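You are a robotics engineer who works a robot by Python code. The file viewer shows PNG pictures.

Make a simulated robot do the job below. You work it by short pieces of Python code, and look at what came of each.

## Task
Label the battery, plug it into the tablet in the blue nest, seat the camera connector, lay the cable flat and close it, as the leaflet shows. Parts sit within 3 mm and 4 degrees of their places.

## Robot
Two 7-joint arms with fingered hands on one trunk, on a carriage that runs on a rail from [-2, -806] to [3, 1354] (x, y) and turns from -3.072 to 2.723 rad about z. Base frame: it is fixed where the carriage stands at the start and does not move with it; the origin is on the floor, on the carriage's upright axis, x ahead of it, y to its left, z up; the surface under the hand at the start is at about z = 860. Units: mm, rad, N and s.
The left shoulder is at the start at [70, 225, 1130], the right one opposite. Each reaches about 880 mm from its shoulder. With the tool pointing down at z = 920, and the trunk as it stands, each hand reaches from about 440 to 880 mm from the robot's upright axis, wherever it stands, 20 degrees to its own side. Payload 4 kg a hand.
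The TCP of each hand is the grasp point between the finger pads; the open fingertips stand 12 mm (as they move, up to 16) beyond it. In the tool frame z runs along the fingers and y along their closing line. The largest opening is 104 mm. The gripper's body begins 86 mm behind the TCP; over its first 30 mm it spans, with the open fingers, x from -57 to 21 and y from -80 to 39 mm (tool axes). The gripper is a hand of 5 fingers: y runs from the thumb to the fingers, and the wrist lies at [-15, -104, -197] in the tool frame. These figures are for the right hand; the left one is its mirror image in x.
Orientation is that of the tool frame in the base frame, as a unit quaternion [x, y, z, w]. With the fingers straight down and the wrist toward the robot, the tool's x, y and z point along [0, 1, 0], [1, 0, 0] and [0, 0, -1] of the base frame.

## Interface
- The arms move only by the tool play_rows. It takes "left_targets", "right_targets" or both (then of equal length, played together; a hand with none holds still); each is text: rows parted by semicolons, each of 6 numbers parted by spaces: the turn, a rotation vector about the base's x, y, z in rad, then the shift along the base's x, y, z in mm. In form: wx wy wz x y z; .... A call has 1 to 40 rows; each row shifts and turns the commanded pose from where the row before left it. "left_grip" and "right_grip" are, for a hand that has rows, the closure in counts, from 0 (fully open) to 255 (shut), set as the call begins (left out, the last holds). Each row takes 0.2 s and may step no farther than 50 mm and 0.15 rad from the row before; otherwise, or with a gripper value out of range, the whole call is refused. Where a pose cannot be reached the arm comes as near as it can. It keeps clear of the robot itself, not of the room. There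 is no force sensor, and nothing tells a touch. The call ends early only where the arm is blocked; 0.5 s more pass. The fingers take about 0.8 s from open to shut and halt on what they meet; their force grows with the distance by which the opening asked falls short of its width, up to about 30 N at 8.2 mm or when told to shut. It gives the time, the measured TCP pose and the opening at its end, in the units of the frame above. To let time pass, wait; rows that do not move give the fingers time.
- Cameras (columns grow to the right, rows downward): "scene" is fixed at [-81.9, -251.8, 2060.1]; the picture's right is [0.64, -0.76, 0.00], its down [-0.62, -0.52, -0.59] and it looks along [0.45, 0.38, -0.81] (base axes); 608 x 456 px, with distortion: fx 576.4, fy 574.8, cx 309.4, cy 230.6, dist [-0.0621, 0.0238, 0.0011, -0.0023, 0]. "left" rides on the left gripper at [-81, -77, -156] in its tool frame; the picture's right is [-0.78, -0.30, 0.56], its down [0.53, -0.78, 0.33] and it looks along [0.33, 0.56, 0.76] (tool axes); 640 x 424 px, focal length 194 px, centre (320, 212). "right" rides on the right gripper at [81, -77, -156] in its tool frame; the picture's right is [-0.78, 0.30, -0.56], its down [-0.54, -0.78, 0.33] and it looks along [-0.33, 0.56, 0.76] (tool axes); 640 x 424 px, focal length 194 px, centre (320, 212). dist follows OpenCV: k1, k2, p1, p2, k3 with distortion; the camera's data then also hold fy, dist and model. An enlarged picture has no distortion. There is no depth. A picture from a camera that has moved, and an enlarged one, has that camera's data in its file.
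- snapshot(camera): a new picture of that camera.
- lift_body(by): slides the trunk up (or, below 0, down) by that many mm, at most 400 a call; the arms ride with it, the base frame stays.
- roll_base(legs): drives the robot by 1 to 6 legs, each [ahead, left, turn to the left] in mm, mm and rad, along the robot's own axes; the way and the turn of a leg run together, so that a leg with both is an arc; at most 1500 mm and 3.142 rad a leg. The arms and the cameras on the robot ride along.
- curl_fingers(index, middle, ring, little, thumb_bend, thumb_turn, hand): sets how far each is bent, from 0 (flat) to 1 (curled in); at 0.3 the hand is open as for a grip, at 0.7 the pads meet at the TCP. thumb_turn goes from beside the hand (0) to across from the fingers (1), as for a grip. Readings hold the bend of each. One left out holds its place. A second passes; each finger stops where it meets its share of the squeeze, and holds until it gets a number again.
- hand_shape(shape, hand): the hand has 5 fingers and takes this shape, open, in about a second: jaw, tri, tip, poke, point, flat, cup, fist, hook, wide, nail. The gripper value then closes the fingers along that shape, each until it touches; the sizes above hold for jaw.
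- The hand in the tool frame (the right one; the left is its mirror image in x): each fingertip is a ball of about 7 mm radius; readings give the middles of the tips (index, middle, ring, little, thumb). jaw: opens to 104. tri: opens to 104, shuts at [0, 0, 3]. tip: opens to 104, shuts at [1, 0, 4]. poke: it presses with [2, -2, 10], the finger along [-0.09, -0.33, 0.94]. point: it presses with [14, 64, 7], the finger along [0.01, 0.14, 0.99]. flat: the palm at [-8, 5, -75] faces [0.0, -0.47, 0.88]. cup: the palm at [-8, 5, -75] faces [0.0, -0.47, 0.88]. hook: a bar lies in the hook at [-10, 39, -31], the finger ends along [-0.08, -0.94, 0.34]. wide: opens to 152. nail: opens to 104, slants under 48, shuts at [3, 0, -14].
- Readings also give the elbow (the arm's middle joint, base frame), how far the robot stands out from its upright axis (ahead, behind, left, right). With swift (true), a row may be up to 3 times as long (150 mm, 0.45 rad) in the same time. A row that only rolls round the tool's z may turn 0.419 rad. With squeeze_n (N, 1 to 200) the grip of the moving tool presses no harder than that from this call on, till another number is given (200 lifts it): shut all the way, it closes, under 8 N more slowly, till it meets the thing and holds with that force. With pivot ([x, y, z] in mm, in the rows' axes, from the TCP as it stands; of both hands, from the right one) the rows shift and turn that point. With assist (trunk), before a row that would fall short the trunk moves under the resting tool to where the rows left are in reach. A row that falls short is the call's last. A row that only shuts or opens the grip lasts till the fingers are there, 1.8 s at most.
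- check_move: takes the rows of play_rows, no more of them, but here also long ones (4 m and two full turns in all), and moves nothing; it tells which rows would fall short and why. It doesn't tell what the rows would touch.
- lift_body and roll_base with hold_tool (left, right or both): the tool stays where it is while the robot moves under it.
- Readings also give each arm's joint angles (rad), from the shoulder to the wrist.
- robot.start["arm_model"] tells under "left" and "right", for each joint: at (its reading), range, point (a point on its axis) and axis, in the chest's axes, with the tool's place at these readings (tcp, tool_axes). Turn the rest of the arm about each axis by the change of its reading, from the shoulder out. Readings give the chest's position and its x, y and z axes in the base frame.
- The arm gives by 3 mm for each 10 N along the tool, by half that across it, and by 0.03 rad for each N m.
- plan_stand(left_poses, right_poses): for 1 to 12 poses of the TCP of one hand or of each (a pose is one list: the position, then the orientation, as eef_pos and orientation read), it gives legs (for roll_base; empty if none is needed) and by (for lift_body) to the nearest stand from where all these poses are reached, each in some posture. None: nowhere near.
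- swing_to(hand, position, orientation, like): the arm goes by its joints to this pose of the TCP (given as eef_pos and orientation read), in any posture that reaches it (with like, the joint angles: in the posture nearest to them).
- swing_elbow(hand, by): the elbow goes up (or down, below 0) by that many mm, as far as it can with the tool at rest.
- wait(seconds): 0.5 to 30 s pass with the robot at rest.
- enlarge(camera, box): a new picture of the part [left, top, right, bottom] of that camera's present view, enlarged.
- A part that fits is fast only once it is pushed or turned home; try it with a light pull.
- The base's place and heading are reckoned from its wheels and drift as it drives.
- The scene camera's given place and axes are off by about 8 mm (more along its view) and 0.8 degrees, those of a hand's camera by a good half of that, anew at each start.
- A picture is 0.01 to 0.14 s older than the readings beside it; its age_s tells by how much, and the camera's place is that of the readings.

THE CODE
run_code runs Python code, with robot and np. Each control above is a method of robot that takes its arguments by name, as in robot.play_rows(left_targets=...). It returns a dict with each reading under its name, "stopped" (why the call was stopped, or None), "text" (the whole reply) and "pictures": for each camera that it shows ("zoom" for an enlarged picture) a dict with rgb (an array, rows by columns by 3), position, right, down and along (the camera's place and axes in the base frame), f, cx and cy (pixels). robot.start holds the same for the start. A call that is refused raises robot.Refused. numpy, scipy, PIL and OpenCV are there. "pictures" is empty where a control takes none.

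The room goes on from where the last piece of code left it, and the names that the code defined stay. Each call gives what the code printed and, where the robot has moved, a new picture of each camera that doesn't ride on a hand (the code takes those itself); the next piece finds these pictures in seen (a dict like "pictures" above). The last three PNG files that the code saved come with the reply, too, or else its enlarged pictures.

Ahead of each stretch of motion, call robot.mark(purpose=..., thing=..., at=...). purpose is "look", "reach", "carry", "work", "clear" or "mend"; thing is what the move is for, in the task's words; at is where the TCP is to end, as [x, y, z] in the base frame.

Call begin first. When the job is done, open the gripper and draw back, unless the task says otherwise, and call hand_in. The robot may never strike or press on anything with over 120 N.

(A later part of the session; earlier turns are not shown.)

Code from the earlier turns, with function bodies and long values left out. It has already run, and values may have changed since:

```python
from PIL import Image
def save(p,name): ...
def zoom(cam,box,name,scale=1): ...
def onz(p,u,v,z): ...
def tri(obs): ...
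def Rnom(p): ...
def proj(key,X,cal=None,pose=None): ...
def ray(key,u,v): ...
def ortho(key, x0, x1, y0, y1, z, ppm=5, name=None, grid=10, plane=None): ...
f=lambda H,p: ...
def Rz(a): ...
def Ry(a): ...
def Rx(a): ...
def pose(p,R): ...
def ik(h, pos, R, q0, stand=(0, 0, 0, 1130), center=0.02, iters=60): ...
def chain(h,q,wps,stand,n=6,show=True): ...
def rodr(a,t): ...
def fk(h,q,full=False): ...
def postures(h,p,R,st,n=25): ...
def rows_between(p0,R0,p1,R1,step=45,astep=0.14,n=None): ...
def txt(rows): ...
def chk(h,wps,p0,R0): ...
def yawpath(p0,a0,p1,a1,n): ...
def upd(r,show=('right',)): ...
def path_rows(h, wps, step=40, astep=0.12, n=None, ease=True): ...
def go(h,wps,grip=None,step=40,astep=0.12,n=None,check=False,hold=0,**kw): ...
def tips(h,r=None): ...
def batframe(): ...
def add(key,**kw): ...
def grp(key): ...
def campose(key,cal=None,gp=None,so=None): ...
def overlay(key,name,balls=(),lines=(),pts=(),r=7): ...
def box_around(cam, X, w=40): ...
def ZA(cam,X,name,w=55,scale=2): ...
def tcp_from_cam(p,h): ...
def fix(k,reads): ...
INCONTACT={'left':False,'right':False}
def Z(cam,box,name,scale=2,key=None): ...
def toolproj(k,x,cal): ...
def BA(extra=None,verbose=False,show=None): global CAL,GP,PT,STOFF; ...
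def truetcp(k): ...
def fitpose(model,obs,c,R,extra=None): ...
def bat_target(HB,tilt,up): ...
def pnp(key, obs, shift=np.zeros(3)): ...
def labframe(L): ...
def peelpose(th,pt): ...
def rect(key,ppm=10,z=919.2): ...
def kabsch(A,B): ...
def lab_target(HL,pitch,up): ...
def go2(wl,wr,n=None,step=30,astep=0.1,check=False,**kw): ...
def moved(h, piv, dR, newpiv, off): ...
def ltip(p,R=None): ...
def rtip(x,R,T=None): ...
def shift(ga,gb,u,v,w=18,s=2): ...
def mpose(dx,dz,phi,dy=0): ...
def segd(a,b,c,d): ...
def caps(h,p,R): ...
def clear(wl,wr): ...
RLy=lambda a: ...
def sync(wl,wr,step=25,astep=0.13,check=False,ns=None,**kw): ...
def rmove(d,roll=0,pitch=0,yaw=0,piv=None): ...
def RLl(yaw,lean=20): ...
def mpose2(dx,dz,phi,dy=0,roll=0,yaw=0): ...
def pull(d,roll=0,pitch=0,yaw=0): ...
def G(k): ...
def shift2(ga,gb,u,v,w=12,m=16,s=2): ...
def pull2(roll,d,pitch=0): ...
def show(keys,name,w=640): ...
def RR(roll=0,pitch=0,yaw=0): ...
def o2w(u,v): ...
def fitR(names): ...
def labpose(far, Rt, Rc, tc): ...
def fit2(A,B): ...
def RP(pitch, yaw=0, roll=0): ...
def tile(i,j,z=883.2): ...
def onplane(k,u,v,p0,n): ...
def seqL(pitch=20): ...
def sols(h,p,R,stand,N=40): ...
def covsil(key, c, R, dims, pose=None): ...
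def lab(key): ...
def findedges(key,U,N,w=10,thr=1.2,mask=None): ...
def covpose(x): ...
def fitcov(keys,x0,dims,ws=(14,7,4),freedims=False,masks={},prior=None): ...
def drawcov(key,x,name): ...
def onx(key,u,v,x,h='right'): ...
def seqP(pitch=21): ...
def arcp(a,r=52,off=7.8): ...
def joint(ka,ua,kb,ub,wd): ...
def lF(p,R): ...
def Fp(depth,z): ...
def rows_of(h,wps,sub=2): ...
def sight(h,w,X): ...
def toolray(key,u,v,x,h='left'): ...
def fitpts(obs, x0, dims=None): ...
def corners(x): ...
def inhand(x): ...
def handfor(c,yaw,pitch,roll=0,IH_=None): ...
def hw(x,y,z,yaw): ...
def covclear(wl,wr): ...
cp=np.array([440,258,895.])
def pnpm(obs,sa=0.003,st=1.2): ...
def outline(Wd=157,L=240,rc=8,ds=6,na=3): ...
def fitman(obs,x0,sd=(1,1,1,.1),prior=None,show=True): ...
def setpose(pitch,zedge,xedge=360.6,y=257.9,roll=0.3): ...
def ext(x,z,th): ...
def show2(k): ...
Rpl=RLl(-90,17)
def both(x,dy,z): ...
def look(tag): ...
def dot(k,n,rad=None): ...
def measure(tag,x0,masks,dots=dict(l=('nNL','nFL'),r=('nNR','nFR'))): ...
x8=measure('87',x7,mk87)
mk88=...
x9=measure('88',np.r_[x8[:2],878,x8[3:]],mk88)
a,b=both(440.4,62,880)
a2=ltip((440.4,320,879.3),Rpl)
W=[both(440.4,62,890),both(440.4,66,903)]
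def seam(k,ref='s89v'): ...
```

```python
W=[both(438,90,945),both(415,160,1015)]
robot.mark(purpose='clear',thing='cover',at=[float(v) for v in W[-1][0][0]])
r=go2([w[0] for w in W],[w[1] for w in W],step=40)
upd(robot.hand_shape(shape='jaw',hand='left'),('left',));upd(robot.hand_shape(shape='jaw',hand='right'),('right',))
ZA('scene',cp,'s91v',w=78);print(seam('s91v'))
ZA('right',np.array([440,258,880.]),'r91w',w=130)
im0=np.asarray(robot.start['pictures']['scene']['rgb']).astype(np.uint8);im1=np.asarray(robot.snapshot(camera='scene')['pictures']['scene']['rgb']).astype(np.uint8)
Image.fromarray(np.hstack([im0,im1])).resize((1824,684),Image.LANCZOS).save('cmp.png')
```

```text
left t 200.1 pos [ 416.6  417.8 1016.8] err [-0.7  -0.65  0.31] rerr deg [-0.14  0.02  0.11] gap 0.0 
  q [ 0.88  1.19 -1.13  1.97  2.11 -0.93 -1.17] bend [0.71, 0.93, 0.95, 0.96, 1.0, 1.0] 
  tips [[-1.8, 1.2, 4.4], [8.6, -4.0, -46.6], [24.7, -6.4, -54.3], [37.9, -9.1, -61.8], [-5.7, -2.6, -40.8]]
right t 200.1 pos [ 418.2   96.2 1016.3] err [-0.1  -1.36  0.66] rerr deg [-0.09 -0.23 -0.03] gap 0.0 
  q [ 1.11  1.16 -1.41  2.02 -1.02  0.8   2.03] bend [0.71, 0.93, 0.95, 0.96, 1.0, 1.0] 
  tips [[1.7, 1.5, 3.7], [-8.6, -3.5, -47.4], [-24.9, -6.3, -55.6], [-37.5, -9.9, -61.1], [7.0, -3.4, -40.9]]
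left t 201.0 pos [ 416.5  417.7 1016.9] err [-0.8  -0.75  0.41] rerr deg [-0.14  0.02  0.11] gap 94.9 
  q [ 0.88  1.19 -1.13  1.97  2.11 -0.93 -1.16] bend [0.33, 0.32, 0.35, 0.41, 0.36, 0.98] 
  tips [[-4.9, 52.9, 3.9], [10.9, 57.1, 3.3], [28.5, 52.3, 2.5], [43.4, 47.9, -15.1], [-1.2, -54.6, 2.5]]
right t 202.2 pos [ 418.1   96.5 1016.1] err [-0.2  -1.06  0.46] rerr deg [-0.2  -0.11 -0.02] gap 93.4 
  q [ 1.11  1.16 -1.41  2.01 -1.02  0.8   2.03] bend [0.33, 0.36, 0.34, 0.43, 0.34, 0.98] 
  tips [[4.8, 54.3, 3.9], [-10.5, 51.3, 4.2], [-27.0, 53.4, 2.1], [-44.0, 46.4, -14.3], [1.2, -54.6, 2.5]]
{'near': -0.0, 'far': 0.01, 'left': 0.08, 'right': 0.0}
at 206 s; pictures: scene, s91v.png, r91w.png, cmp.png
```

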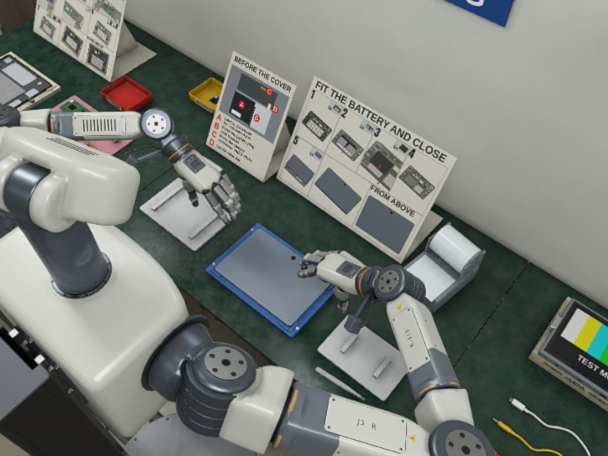

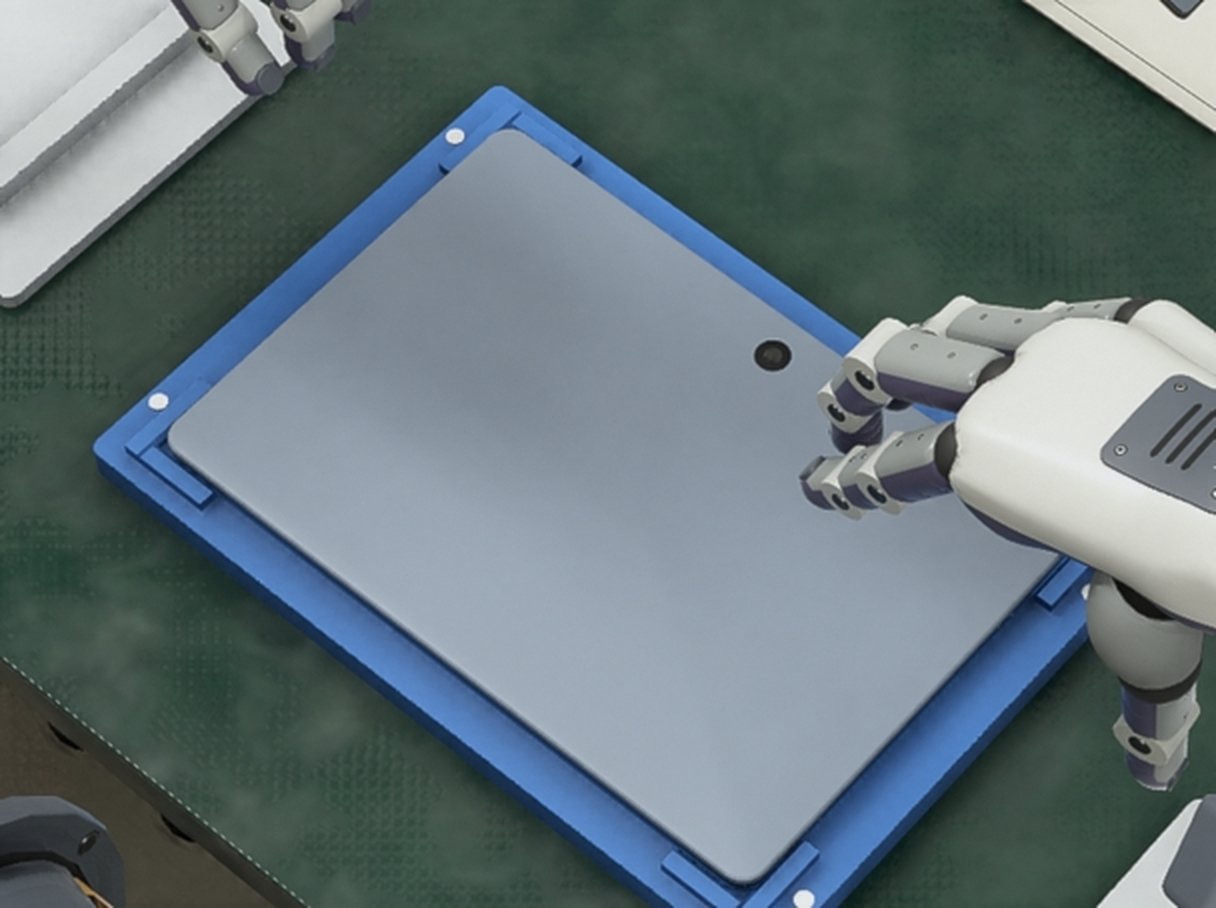

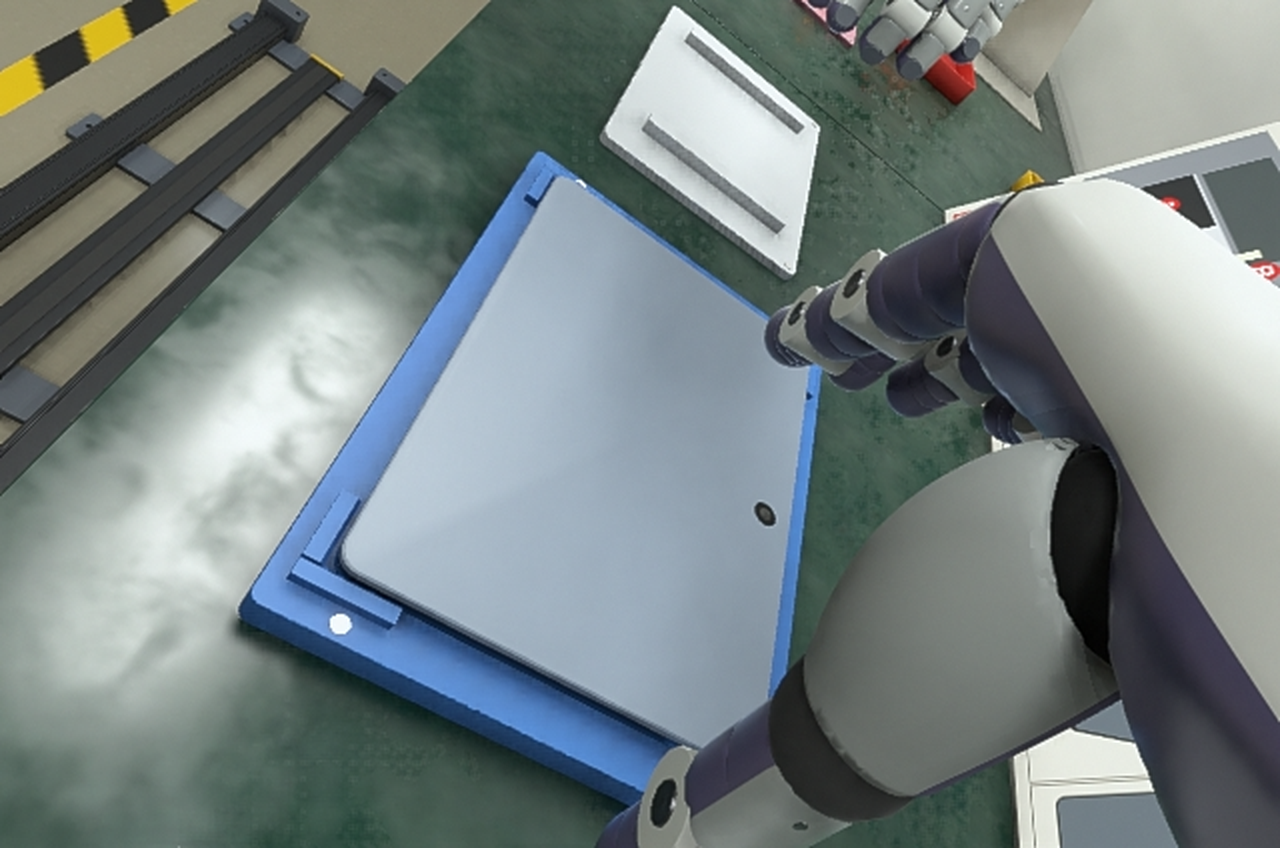

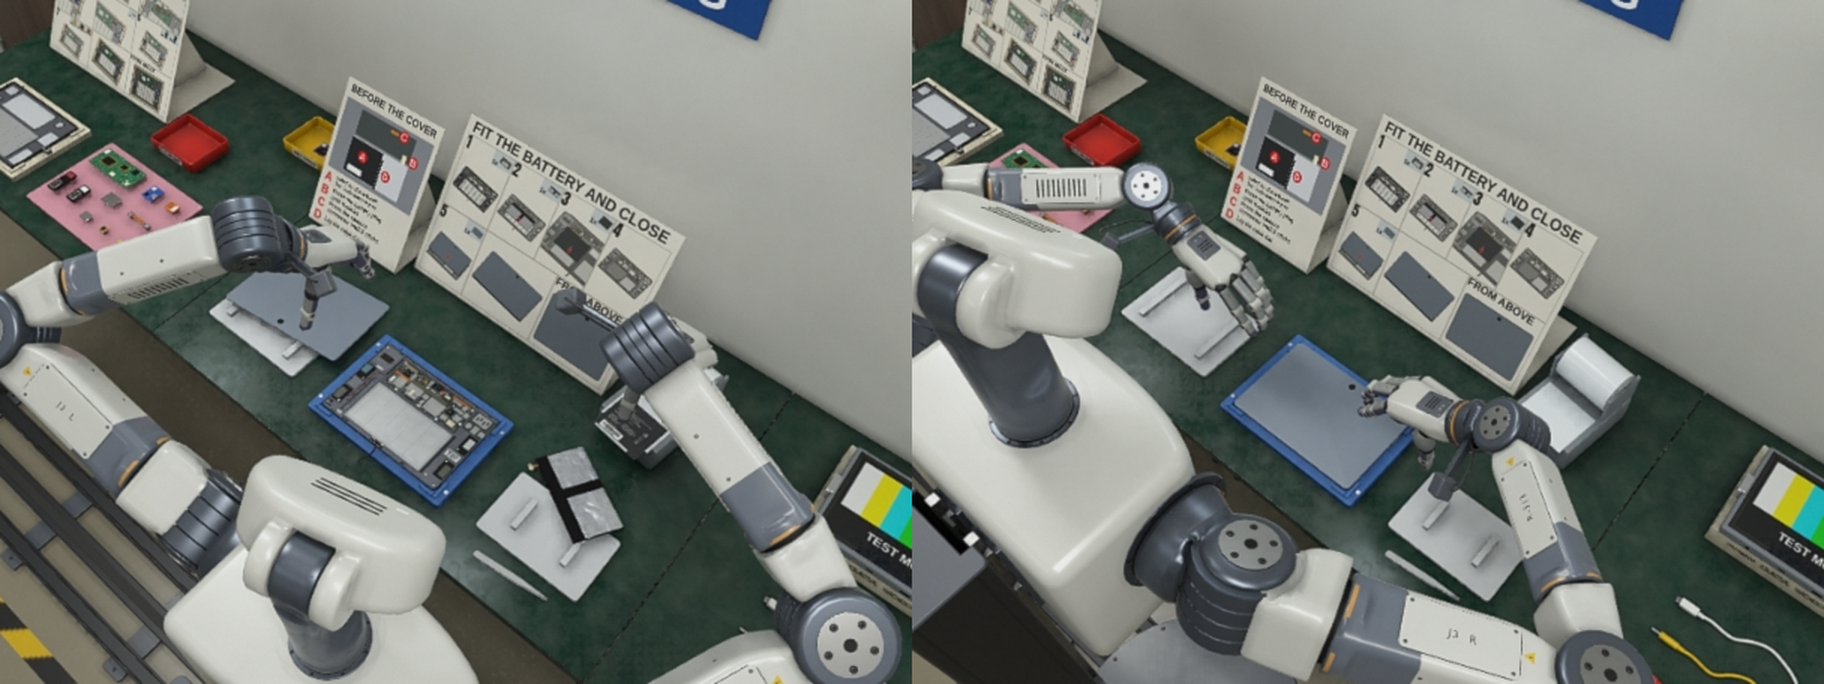

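Request:
hand_in()

```text
Handed in.
```

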